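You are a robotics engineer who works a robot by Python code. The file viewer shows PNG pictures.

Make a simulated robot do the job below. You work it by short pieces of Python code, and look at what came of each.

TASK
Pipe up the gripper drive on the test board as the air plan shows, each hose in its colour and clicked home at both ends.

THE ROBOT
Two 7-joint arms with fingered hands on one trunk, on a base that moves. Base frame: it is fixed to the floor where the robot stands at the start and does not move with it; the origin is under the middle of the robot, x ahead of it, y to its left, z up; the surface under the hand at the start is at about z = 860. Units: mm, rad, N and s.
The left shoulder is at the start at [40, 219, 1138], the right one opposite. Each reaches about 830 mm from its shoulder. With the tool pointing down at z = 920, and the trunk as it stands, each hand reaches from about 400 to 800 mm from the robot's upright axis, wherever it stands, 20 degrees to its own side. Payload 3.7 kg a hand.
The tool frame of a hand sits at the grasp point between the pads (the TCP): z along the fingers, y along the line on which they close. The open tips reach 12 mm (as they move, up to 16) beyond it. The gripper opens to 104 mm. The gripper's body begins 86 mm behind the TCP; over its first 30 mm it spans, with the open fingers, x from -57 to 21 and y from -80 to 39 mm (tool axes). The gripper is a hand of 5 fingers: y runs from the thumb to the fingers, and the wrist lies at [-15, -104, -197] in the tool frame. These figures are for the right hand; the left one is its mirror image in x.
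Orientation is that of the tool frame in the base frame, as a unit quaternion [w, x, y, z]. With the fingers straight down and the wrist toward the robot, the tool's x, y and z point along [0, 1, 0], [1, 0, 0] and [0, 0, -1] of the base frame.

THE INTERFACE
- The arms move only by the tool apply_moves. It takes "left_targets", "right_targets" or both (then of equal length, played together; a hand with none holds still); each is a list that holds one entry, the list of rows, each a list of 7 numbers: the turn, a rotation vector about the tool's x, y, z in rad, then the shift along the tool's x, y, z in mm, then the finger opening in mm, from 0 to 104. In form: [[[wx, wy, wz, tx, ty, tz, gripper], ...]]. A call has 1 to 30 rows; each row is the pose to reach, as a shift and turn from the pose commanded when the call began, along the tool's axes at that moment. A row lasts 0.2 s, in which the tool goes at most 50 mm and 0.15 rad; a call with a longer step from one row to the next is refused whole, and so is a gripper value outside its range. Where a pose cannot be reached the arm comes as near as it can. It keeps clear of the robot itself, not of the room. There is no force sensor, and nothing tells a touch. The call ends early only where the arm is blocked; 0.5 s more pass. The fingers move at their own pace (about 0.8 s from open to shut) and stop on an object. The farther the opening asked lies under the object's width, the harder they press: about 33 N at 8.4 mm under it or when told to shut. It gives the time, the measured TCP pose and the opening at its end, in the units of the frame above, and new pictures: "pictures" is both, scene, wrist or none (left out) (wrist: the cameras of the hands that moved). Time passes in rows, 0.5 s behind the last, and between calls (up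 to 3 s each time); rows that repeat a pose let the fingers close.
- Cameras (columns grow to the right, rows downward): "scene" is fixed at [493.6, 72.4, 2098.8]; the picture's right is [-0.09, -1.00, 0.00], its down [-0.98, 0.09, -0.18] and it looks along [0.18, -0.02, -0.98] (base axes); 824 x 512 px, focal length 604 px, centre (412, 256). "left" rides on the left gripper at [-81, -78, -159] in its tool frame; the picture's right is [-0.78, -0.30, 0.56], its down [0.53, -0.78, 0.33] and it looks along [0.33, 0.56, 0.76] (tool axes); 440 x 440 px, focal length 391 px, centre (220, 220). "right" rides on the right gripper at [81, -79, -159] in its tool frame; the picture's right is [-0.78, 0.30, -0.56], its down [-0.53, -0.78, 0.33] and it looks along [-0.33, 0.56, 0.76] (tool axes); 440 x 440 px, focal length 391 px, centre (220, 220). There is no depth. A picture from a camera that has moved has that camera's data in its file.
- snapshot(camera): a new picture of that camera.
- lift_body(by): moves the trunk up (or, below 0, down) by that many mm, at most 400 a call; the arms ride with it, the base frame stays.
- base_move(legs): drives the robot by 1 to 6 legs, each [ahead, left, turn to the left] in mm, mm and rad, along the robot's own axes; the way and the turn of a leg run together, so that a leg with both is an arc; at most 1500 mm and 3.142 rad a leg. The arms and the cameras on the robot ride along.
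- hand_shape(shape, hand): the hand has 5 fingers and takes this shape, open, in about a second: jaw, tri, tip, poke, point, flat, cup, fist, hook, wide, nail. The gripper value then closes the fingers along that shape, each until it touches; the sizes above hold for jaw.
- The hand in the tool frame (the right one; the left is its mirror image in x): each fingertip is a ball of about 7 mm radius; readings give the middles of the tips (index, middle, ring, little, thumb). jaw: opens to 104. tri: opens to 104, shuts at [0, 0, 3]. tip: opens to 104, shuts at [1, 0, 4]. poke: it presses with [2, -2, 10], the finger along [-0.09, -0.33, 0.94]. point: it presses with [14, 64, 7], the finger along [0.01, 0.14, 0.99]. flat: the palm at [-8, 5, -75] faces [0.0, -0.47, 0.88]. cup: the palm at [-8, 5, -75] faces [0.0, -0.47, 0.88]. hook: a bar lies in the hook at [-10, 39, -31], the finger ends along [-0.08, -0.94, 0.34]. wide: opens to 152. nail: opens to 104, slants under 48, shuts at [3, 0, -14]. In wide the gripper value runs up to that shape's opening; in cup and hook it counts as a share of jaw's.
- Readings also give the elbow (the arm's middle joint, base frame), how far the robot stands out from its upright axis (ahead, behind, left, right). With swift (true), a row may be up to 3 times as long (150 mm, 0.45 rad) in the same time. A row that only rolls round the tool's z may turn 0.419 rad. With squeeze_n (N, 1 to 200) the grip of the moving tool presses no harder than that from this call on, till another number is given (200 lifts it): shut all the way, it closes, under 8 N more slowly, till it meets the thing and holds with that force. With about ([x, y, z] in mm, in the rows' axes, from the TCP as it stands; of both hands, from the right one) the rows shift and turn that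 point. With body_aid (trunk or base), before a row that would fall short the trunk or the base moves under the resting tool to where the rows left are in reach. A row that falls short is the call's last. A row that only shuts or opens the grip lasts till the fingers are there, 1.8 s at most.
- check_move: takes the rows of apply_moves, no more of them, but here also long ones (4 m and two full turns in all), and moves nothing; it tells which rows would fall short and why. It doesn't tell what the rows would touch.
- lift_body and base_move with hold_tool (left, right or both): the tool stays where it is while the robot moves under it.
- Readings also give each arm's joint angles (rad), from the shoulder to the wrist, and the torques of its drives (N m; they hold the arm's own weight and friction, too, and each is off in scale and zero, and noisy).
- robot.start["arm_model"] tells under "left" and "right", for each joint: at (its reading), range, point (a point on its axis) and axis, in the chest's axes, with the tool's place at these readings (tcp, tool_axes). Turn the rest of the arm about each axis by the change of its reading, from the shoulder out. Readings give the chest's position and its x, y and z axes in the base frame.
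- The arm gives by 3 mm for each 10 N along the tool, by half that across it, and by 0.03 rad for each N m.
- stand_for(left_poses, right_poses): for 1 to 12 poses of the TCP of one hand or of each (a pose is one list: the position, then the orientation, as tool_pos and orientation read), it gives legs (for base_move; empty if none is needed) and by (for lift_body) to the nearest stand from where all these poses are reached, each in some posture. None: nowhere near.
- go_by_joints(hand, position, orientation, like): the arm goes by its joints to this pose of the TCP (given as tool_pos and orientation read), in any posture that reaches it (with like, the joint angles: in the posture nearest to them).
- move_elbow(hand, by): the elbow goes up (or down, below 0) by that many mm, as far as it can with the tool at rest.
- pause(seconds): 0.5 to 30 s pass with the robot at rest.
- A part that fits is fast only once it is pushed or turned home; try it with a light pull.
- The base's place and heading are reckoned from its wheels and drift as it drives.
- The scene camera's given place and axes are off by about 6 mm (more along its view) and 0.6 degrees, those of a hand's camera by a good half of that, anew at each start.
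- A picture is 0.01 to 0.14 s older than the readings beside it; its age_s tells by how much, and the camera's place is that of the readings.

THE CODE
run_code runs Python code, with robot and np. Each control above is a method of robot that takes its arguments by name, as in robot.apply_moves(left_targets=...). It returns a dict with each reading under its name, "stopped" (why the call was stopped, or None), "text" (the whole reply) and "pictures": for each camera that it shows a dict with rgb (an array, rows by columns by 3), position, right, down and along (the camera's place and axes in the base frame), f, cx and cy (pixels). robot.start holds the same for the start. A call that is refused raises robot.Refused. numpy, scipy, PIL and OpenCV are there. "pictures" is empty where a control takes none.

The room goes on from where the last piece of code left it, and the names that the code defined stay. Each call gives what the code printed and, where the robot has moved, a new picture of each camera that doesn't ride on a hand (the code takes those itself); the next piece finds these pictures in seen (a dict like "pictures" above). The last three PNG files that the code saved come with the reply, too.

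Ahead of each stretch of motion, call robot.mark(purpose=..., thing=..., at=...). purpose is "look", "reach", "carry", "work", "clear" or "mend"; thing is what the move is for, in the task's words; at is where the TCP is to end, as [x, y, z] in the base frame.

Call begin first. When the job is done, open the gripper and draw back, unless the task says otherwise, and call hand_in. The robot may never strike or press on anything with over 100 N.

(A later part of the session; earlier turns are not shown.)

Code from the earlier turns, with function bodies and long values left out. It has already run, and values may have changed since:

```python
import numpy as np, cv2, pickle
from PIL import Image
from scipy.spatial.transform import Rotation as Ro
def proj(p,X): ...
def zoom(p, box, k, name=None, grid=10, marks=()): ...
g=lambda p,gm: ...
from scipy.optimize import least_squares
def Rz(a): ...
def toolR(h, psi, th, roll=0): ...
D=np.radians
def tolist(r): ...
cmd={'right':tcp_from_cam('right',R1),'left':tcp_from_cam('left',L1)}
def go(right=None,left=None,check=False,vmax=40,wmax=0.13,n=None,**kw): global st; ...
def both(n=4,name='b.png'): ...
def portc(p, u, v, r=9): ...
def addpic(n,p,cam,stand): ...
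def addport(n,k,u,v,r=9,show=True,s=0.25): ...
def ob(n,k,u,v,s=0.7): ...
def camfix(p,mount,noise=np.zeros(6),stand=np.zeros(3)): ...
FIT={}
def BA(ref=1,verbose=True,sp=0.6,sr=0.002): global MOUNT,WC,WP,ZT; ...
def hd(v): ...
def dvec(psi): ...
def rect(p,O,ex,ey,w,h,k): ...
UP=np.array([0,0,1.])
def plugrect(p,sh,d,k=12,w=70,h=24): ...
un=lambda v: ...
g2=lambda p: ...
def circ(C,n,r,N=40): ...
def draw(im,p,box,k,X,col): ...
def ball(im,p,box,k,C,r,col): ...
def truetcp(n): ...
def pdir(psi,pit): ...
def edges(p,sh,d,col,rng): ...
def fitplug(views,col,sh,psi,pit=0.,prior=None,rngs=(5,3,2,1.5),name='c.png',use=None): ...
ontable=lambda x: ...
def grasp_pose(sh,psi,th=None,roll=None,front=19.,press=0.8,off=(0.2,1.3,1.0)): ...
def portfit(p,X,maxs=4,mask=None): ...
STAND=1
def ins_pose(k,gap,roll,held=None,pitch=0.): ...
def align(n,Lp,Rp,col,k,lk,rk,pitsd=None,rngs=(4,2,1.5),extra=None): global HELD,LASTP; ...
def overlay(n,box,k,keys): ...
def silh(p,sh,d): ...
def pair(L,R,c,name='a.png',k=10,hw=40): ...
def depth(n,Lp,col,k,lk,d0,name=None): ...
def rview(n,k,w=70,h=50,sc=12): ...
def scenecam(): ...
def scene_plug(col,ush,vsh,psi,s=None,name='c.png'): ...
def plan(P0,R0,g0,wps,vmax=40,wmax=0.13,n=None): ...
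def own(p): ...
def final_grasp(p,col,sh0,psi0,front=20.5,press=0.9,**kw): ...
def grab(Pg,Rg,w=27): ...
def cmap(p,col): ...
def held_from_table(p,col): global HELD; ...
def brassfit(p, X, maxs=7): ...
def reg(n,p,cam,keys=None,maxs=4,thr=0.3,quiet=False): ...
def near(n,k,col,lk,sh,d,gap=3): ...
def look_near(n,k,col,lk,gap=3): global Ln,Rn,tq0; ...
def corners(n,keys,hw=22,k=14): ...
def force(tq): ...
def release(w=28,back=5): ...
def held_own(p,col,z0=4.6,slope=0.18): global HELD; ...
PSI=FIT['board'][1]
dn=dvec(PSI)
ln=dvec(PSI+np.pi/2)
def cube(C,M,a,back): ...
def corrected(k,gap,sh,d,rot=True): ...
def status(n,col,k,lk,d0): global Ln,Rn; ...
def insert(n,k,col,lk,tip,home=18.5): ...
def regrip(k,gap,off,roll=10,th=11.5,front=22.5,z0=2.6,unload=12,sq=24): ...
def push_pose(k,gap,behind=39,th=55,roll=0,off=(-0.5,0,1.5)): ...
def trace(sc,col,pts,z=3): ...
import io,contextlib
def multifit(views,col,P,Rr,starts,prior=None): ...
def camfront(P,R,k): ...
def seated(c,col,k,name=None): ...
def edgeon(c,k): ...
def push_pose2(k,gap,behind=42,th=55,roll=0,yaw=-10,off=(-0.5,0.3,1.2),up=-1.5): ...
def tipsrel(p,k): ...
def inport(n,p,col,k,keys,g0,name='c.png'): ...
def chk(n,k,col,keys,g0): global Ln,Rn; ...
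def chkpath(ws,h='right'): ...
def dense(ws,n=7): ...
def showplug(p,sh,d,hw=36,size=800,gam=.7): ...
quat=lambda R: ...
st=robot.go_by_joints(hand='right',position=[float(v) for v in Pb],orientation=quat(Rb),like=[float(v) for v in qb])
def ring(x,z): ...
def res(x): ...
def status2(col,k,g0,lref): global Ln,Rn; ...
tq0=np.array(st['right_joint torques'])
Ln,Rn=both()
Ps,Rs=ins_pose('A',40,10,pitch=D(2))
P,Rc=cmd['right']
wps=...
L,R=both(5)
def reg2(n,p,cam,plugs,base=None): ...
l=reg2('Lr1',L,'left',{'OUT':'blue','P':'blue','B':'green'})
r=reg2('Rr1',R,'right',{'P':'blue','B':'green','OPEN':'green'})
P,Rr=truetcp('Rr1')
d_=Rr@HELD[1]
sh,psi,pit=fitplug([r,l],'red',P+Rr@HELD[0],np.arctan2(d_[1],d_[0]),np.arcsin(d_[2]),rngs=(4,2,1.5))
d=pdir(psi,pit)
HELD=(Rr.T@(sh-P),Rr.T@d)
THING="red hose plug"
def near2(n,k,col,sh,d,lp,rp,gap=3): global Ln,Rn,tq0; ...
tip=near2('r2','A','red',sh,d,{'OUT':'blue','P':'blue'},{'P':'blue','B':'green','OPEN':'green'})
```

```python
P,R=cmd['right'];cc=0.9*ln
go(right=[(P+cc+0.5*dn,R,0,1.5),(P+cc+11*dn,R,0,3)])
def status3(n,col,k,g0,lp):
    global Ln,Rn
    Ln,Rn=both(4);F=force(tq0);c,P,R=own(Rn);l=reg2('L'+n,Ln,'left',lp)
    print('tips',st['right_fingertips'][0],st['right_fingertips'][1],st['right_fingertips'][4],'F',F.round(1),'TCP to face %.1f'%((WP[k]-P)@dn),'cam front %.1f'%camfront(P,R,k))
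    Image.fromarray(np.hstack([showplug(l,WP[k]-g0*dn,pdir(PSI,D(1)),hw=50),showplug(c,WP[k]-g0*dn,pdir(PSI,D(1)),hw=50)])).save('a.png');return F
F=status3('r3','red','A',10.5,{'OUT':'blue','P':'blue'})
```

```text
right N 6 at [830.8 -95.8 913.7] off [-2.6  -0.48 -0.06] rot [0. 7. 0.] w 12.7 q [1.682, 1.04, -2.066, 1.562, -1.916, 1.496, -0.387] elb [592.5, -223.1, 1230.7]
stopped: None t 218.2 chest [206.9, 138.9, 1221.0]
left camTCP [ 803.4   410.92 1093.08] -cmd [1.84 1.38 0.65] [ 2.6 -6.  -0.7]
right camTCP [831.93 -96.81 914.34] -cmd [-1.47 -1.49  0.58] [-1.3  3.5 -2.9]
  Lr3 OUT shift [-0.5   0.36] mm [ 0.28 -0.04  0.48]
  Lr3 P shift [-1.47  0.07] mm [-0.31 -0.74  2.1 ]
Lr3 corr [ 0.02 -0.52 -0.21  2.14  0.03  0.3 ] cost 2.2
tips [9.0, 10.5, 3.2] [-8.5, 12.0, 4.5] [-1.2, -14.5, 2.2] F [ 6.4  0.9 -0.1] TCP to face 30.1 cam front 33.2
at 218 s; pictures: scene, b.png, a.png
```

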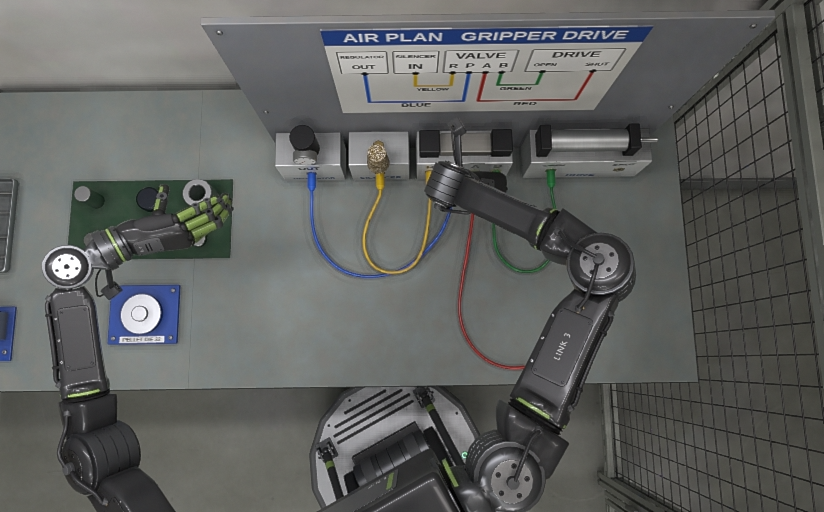

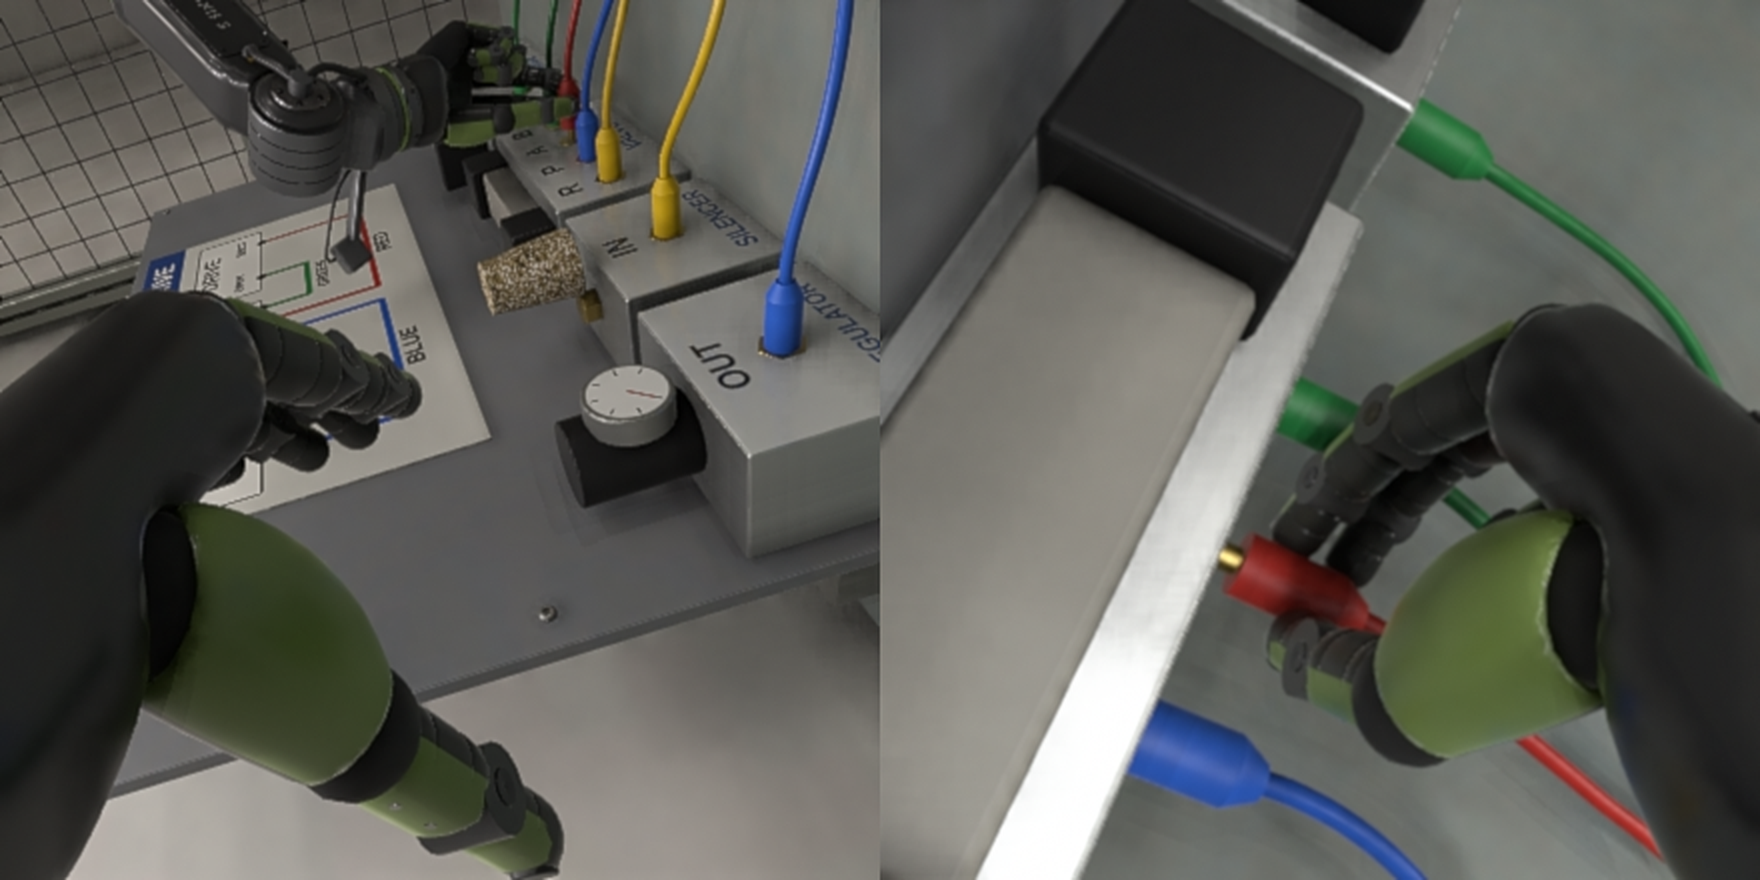

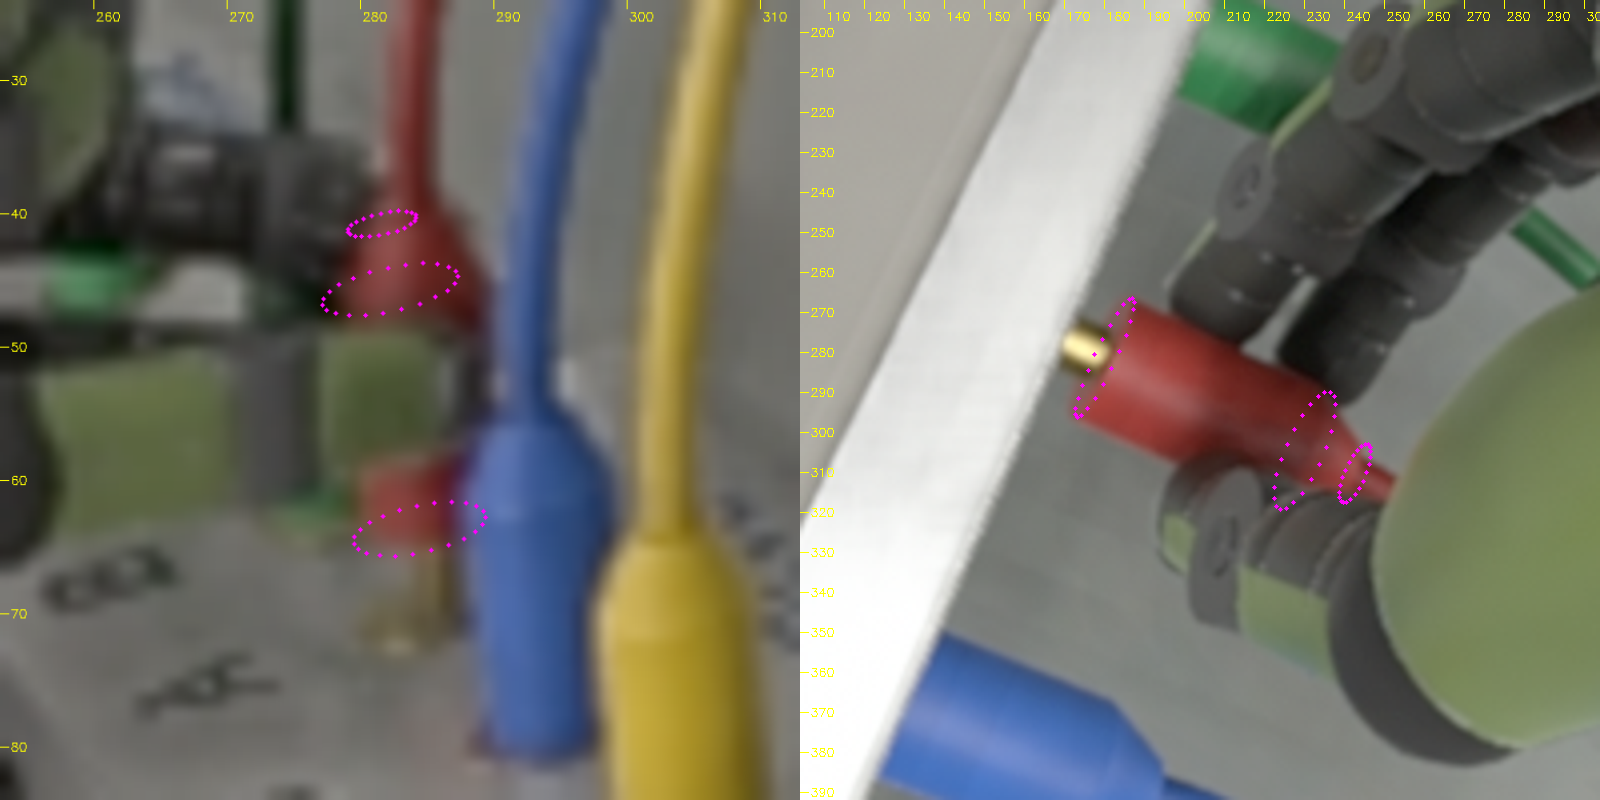

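```python
P,R=cmd['right'];R3=Rz(D(-4))@R
go(right=[(P+1.5*dn+0.3*UP,R,0,1.5),(P+18*dn+1.6*UP+0.3*ln,R3,0,3)],squeeze_n=20,wmax=0.04)
F=status3('r4','red','A',0,{'OUT':'blue','P':'blue'})
```

```text
right N 9 at [845.5 -96.8 916.4] off [-5.86 -0.33  1.04] rot [-1. 11.  3.] w 9.7 q [1.693, 0.983, -2.091, 1.454, -1.854, 1.494, -0.389] elb [605.9, -207.7, 1232.1]
stopped: None t 220.3 chest [206.1, 139.3, 1221.3]
left camTCP [ 802.29  411.74 1094.41] -cmd [0.74 2.19 1.98] [ 1.  -6.   0.8]
right camTCP [845.25 -97.91 915.83] -cmd [-6.12 -1.44  0.47] [-2.7  8.1  6. ]
  Lr4 OUT shift [-0.88  0.83] mm [0.65 0.03 0.9 ]
  Lr4 P shift [-0.39 -0.17] mm [-0.33 -0.28  0.49]
Lr4 corr [-0.35 -0.2  -0.59 -0.04  1.    0.78] cost 1.3
tips [8.3, 9.9, 3.1] [-9.9, 11.9, 3.6] [-3.3, -12.5, 2.3] F [16.6  1.5 -2. ] TCP to face 16.0 cam front 51.1
at 220 s; pictures: scene, b.png, a.png
```

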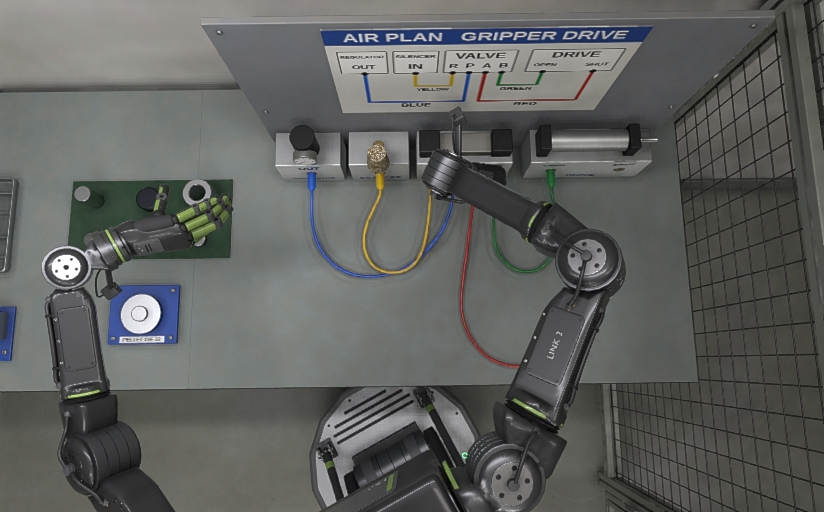

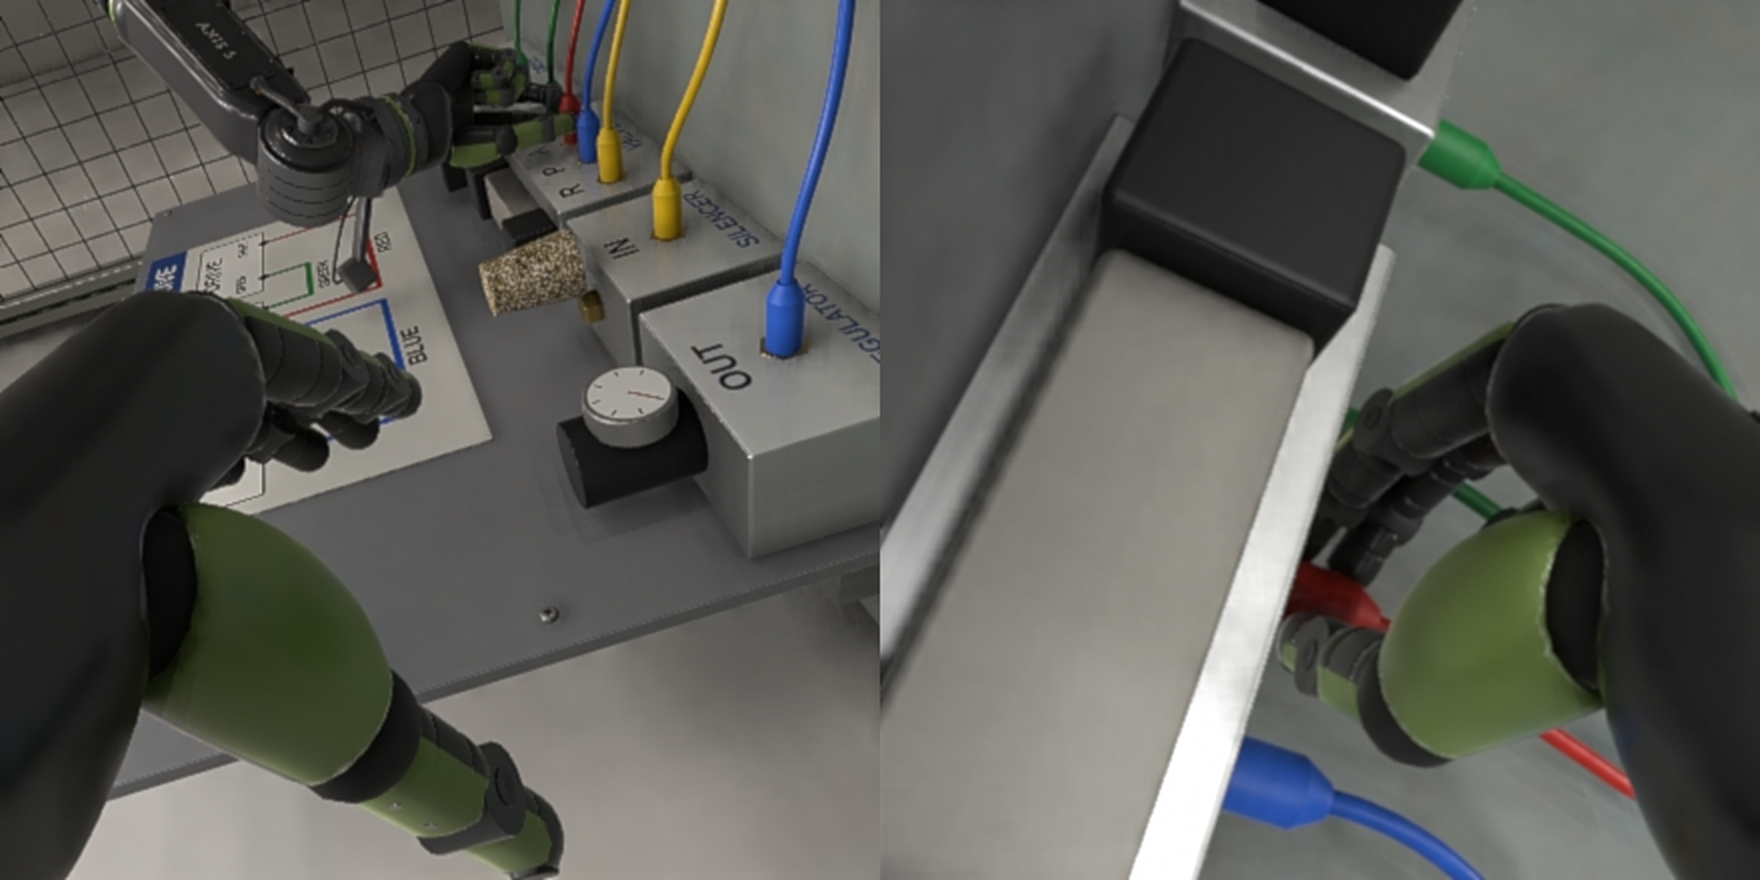

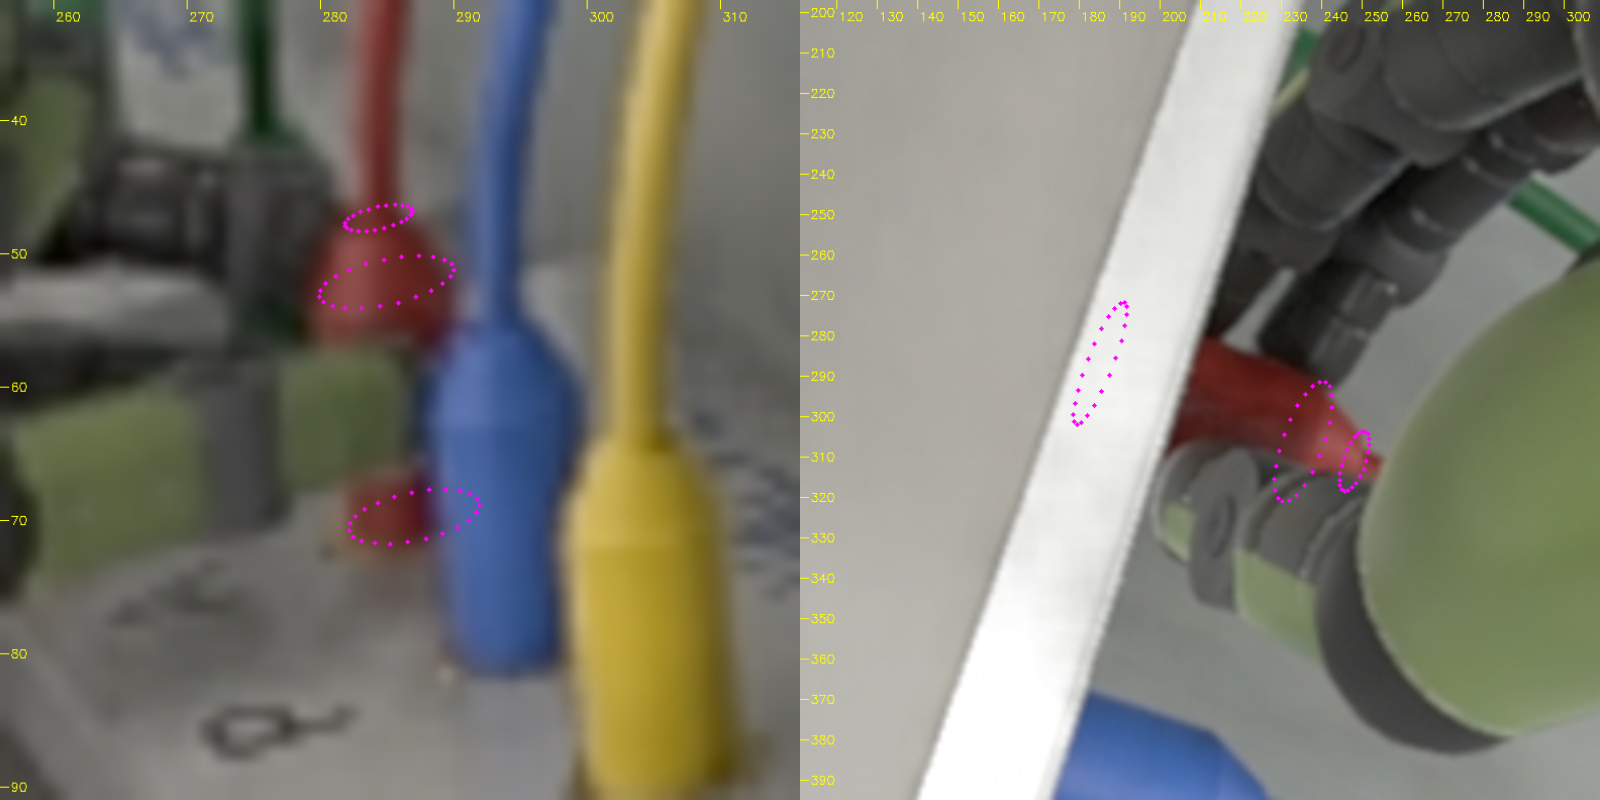

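```python
P,R=cmd['right']
robot.mark(purpose="work",thing="red hose plug in A, light pull",at=[float(v) for v in P-17*dn])
go(right=[(P-10*dn,R,0,6),(P-17.5*dn,R,0,3)])
F=status3('r5','red','A',0,{'OUT':'blue','P':'blue'})
```

```text
right N 6 at [836.9 -96.2 916.3] off [ 2.98 -1.14  0.94] rot [-2. -7. -0.] w 9.5 q [1.707, 1.014, -2.091, 1.534, -1.881, 1.51, -0.33] elb [597.2, -213.5, 1237.6]
stopped: None t 221.9 chest [210.5, 140.1, 1219.6]
left camTCP [ 804.11  410.32 1092.19] -cmd [ 2.55  0.78 -0.24] [ 1.3 -3.2 -0.8]
right camTCP [837.73 -95.85 917.6 ] -cmd [ 3.81 -0.78  2.24] [-1.6 -7.7  3. ]
  Lr5 OUT shift [-0.37 -0.81] mm [-0.64 -0.58  0.09]
  Lr5 P shift [-0.21 -1.56] mm [-2.15 -0.84 -0.21]
Lr5 corr [ 0.31 -0.06 -0.21 -0.36  0.03  2.31] cost 1.5
tips [6.2, 10.3, 3.9] [-7.8, 9.4, 3.2] [4.0, -12.6, 2.1] F [-6.8  1.4  0.3] TCP to face 24.2 cam front 39.7
at 222 s; pictures: scene, b.png, a.png
```

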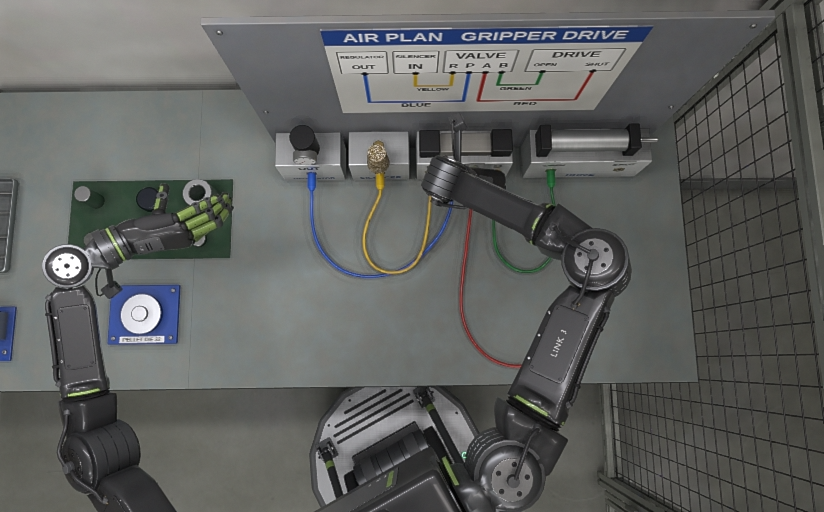

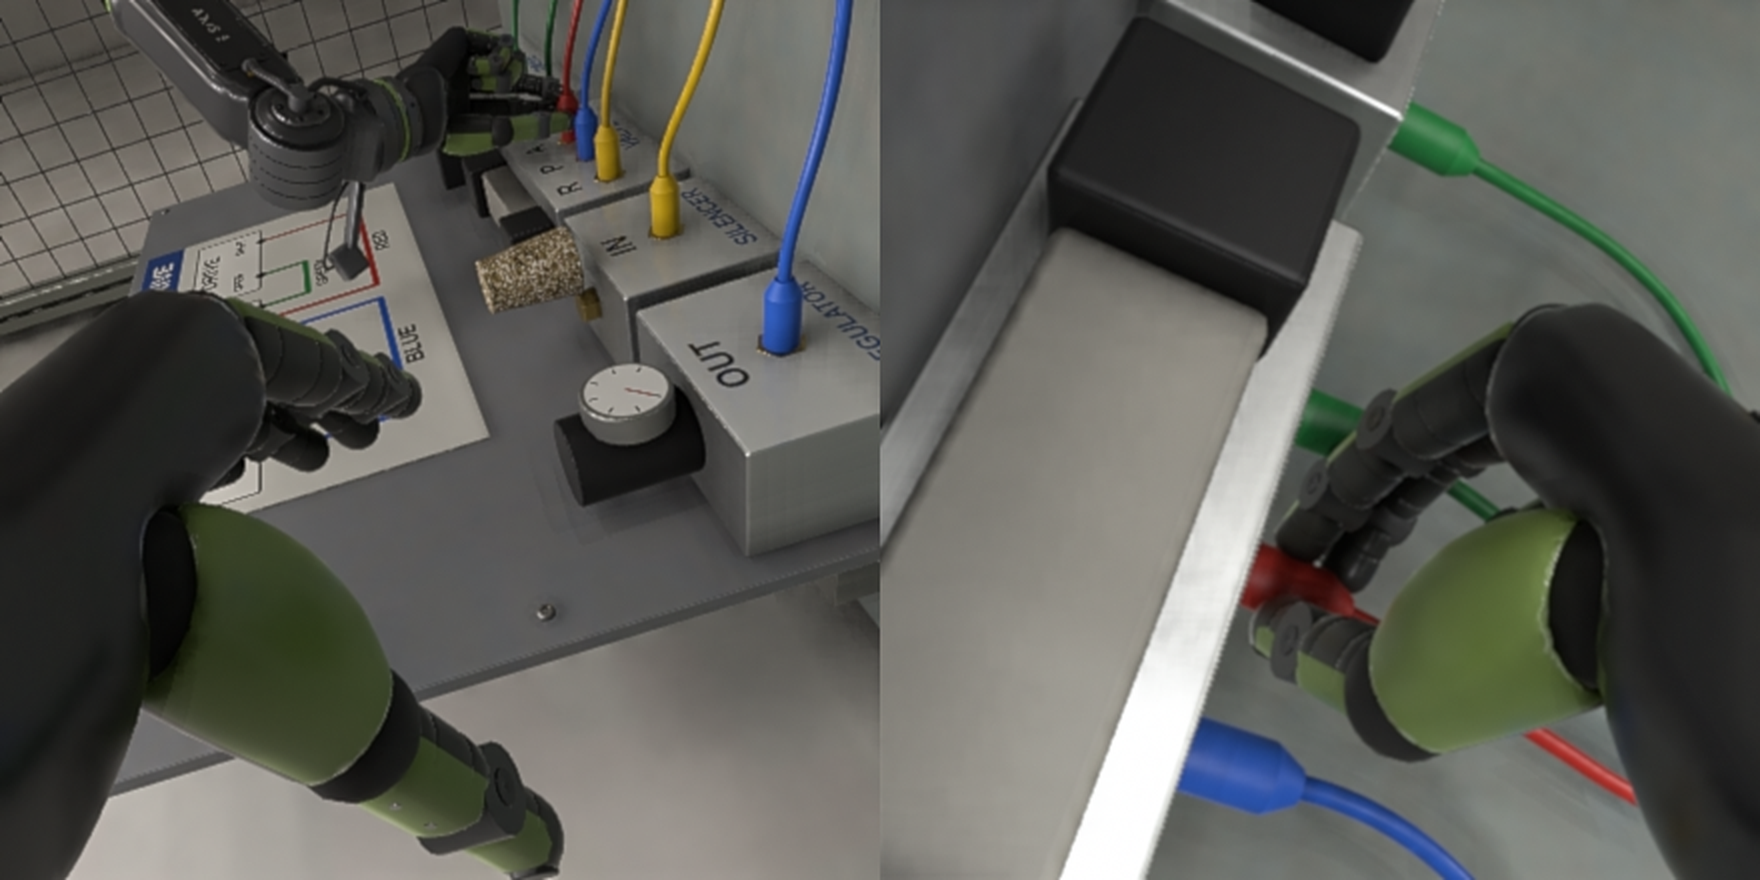

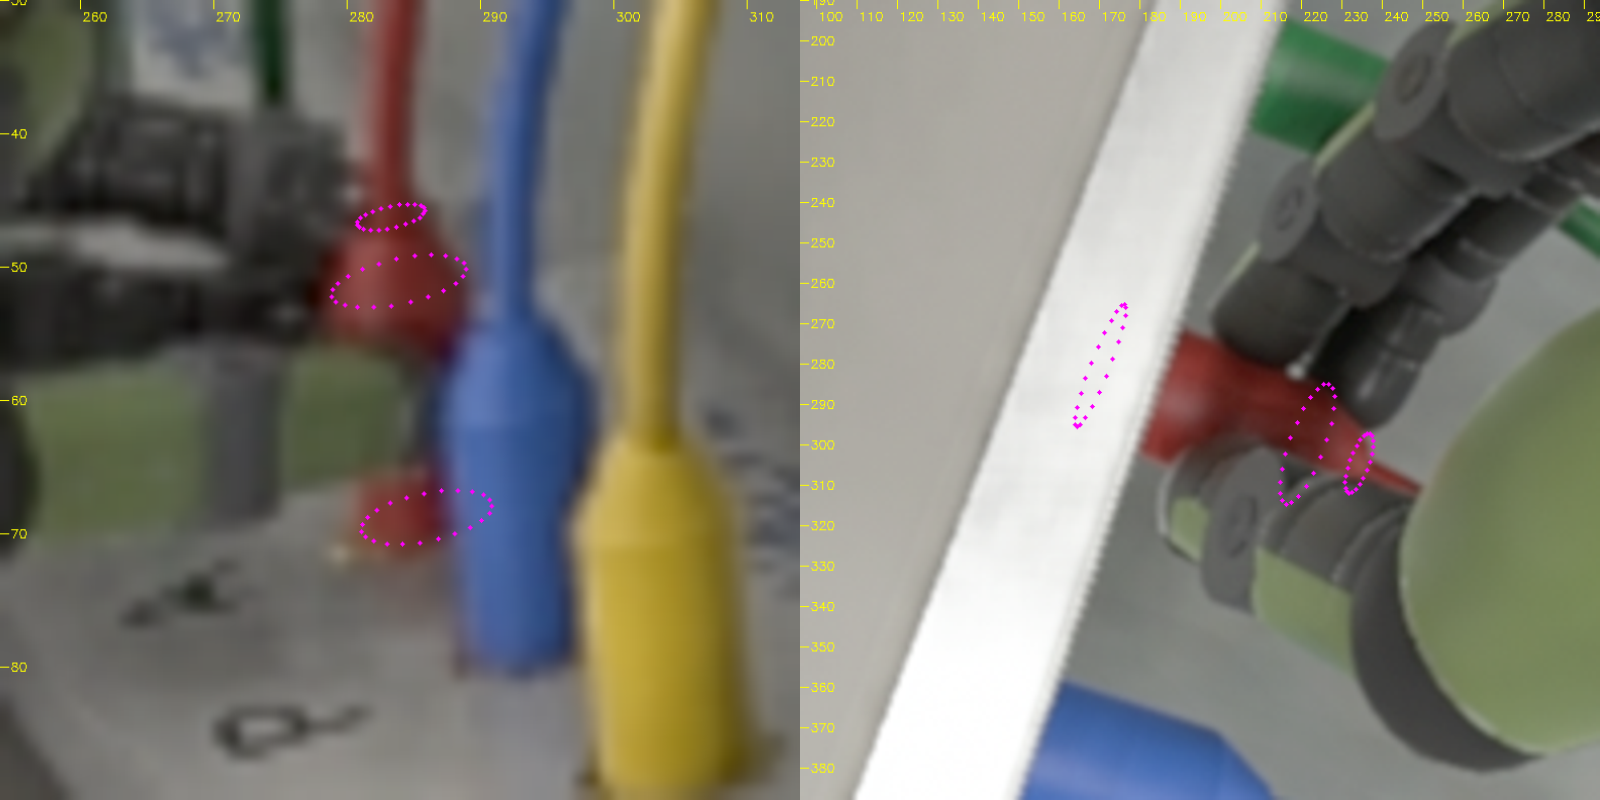

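```python
P,R=cmd['right']
Pa,Ra=np.array([762,-125,968.]),toolR('right',D(-4),D(16),D(12))
robot.mark(purpose="clear",thing="red hose plug in A",at=[float(v) for v in Pa])
go(right=[(P+3*dn,R,0,6),(P+3*dn,R,25,None,1.3)],n=3)
go(right=[(P-8*dn+30*UP,R,26,16),(Pa,Ra,34)])
L,R_=both()
r=reg2('Rr6',R_,'right',{'B':'green','OPEN':'green'});seated(r,'red','A','c.png')
```

```text
right N 3 at [837.1 -95.1 915.2] off [ 0.19  0.2  -0.16] rot [ 1. -1. -4.] w 26.6 q [1.702, 1.009, -2.089, 1.52, -1.873, 1.506, -0.339] elb [602.0, -210.1, 1233.2]
stopped: None t 223.4 chest [209.0, 139.8, 1220.8]
right N 6 at [ 763.8 -125.7  968.2] off [ 1.8 -0.7  0.2] rot [ 2.  2. -6.] w 31.1 q [1.869, 1.328, -2.087, 1.967, -1.995, 1.642, -0.318] elb [532.6, -288.3, 1244.0]
stopped: None t 225.2 chest [207.9, 140.0, 1223.5]
left camTCP [ 803.8   410.52 1091.86] -cmd [ 2.25  0.98 -0.57] [ 0.6 -3.1 -0.9]
right camTCP [ 765.14 -125.26  966.88] -cmd [ 3.14 -0.26 -1.12] [ 1.3 -0.1 -2. ]
  Rr6 B shift [-1.65 -0.13] mm [0.86 0.37 0.12]
  Rr6 OPEN shift [-2.28  0.95] mm [ 1.15  1.23 -0.55]
Rr6 corr [-0.9   0.08  1.13 -1.14  0.88 -0.85] cost 2.9
plug sh [861.9  -95.93 911.9 ] tip [877.81 -97.59 912.41] psi -6.0 pitch 1.8 sd [0.16 0.1  0.1 ] [0.32 1.16] n [46] bias [0.11 0.  ]
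A seated seen at fwd 0.34 left -0.09
at 225 s; pictures: scene, b.png, c.png
```

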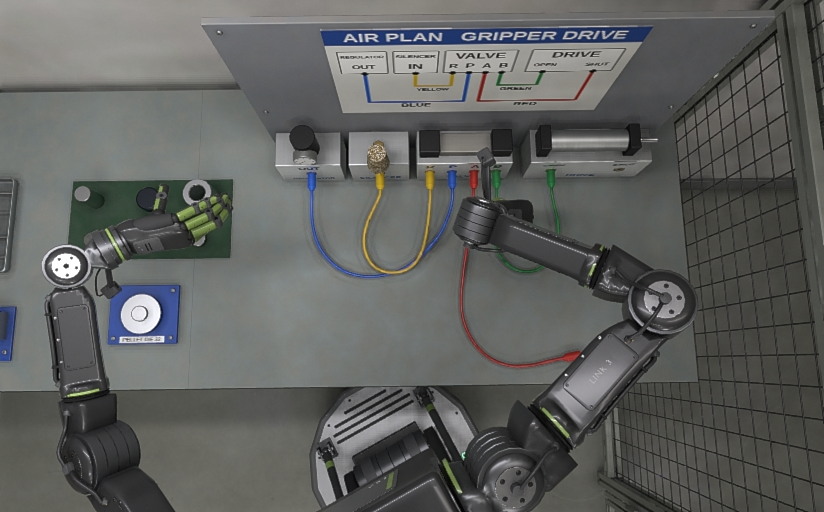

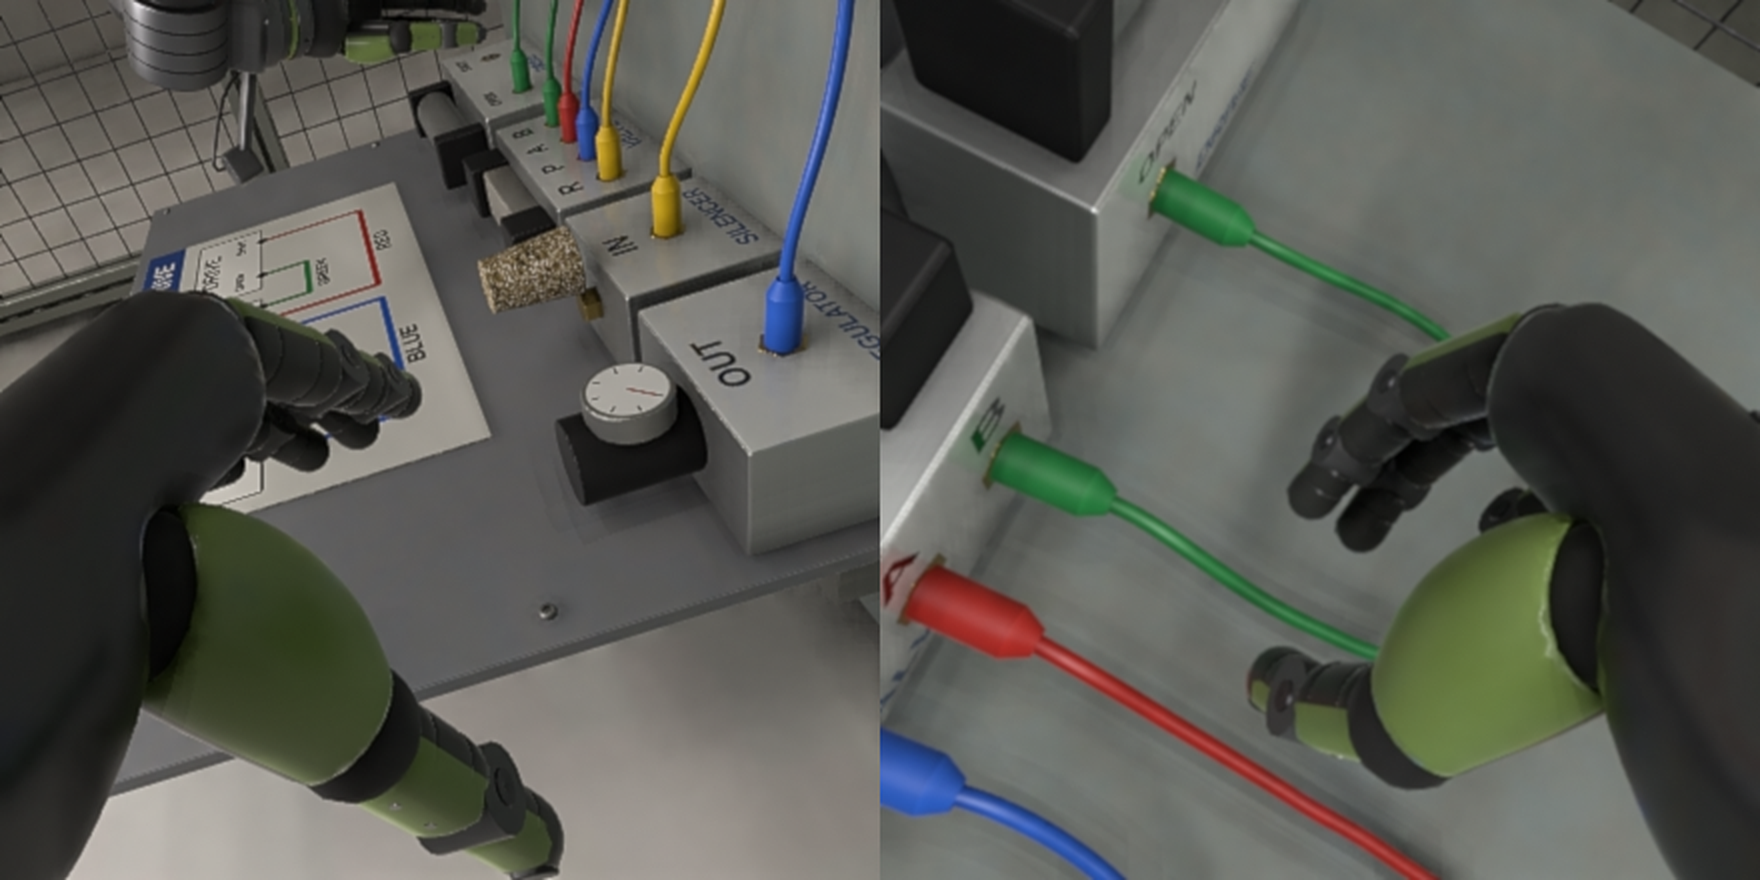

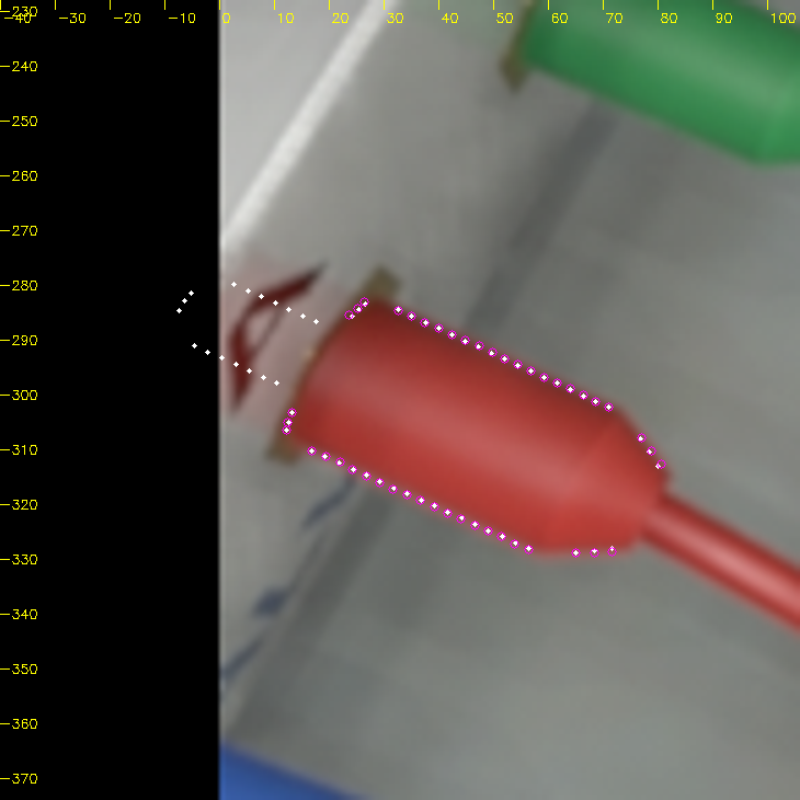

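```python
sc=scenecam();Image.fromarray(zoom(g(sc,.9),[530,330,610,385],12)).save('a.png')
rr=scene_plug('red',581,354.5,-82,sc,name='c.png')
Pg,Rg=grasp_pose(rr[0],rr[1],front=20.5,off=(0.3,0,1.0));print(Pg)
P,R=cmd['right']
Ps,Rs=ins_pose('SHUT',40,10,pitch=D(2))
for V in [([640,-250,975],-20,12,14),([620,-270,970],-35,10,12),([600,-240,970],-25,10,15)]:
    ws=[(np.array(V[0],float),toolR('right',D(V[1]),D(V[2]),D(V[3]))),(Pg+[0,0,40],Rg)]
    print(V);chkpath(dense(ws,8)+[(Pg,Rg)]+[(Pg+[0,0,40],Rg)]+[(Pg+[0,0,40]+s*(Ps-Pg),Ro.from_matrix([Rg,Rs]).mean(weights=[1-s,s]).as_matrix()) for s in np.linspace(.1,1,9)]+[(Ps,Rs),(Ps+65*dn,Rs)])
```

```text
plug sh [ 473.96 -270.39  870.6 ] tip [ 475.91 -286.27  870.6 ] psi -83.0 pitch -0.0 sd [0.48 0.55 0.05] [1.37 0.11] n [38] bias [-0.03  0.  ]
[ 471.41 -250.01  872.74]
([640, -250, 975], -20, 12, 14)
every row is in reach
([620, -270, 970], -35, 10, 12)
every row is in reach
([600, -240, 970], -25, 10, 15)
every row is in reach
at 225 s; pictures: scene, a.png, c.png
```

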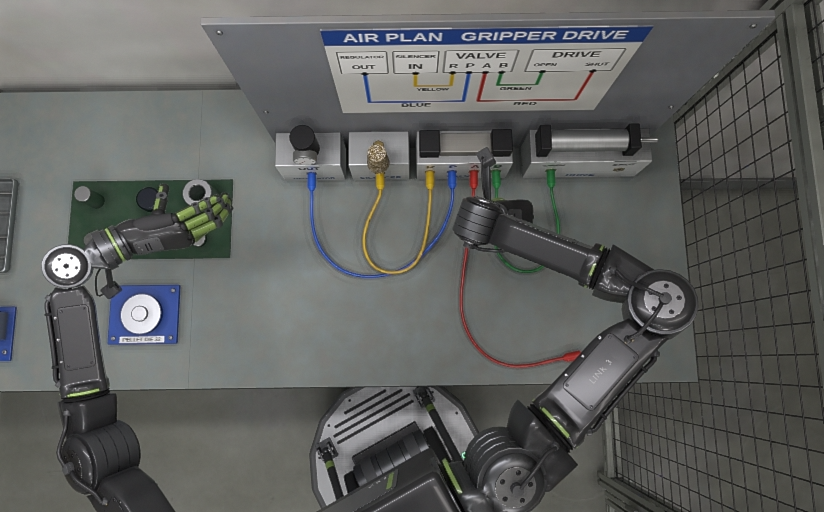

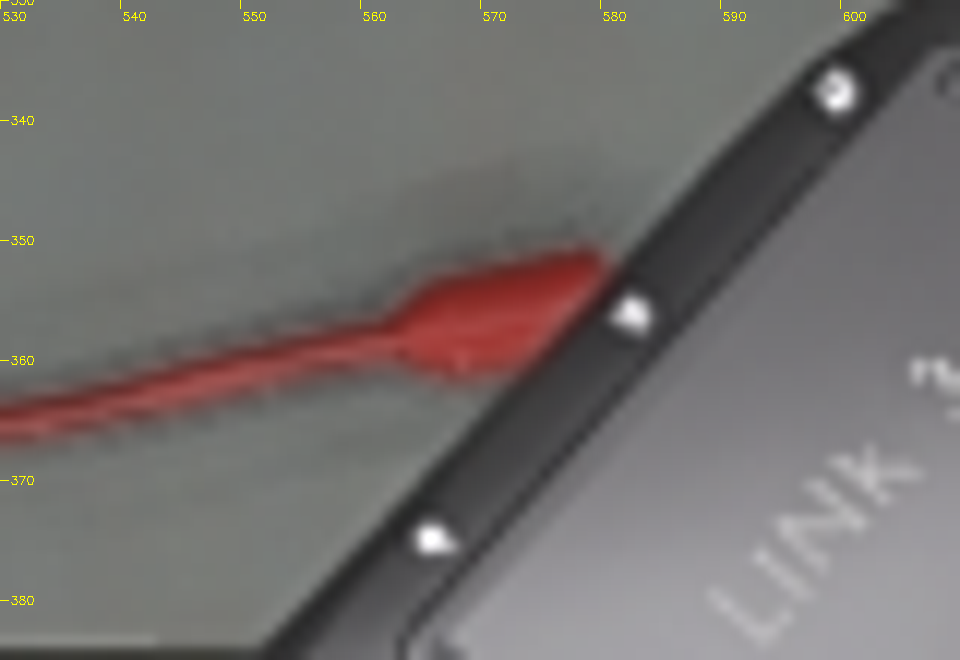

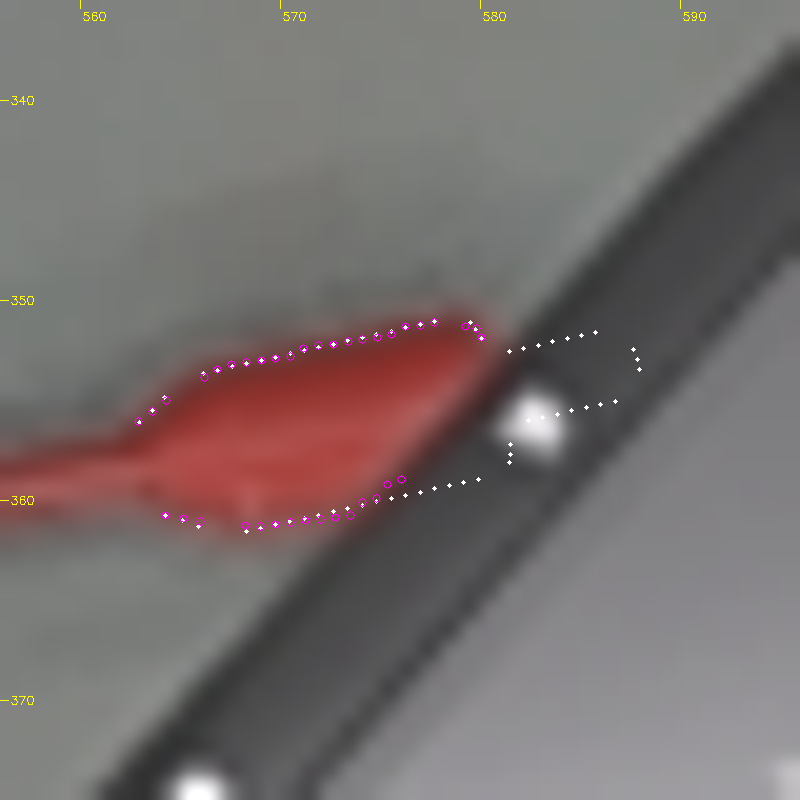

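```python
THING="red hose, right plug"
robot.mark(purpose="reach",thing=THING,at=[float(v) for v in Pg])
wps=[(np.array([620,-245,970.]),toolR('right',D(-30),D(11),D(13)),34),(Pg+[6,0,46],Rg,34),(Pg+[0,0,23],Rg,34,10)]
go(right=wps,squeeze_n=10)
L,R=both()
Pg2,Rg2=final_grasp(R,'red',rr[0],rr[1])
```

```text
right N 16 at [ 469.4 -248.5  896.3] off [-2.01  1.51  0.56] rot [ 1.  5. -2.] w 31.1 q [1.311, 1.824, -1.916, 2.169, -1.552, 1.71, 0.691] elb [395.3, -355.7, 1231.3]
stopped: None t 228.9 chest [206.9, 138.7, 1223.6]
left camTCP [ 803.43  410.54 1093.3 ] -cmd [1.88 0.99 0.87] [ 2.4 -3.7 -1.3]
right camTCP [ 469.57 -250.95  896.44] -cmd [-1.84 -0.94  0.7 ] [-1.8  1.4 -2. ]
plug sh [ 474.38 -271.03  870.6 ] tip [ 476.12 -286.94  870.6 ] psi -83.8 pitch -0.0 sd [0.07 0.14 0.05] [0.25 0.12] n [58] bias [0.2  0.53]
off [-1.93  0.28  0.92] move [  2.91  -0.91 -23.02]
at 229 s; pictures: scene, b.png, c.png
```

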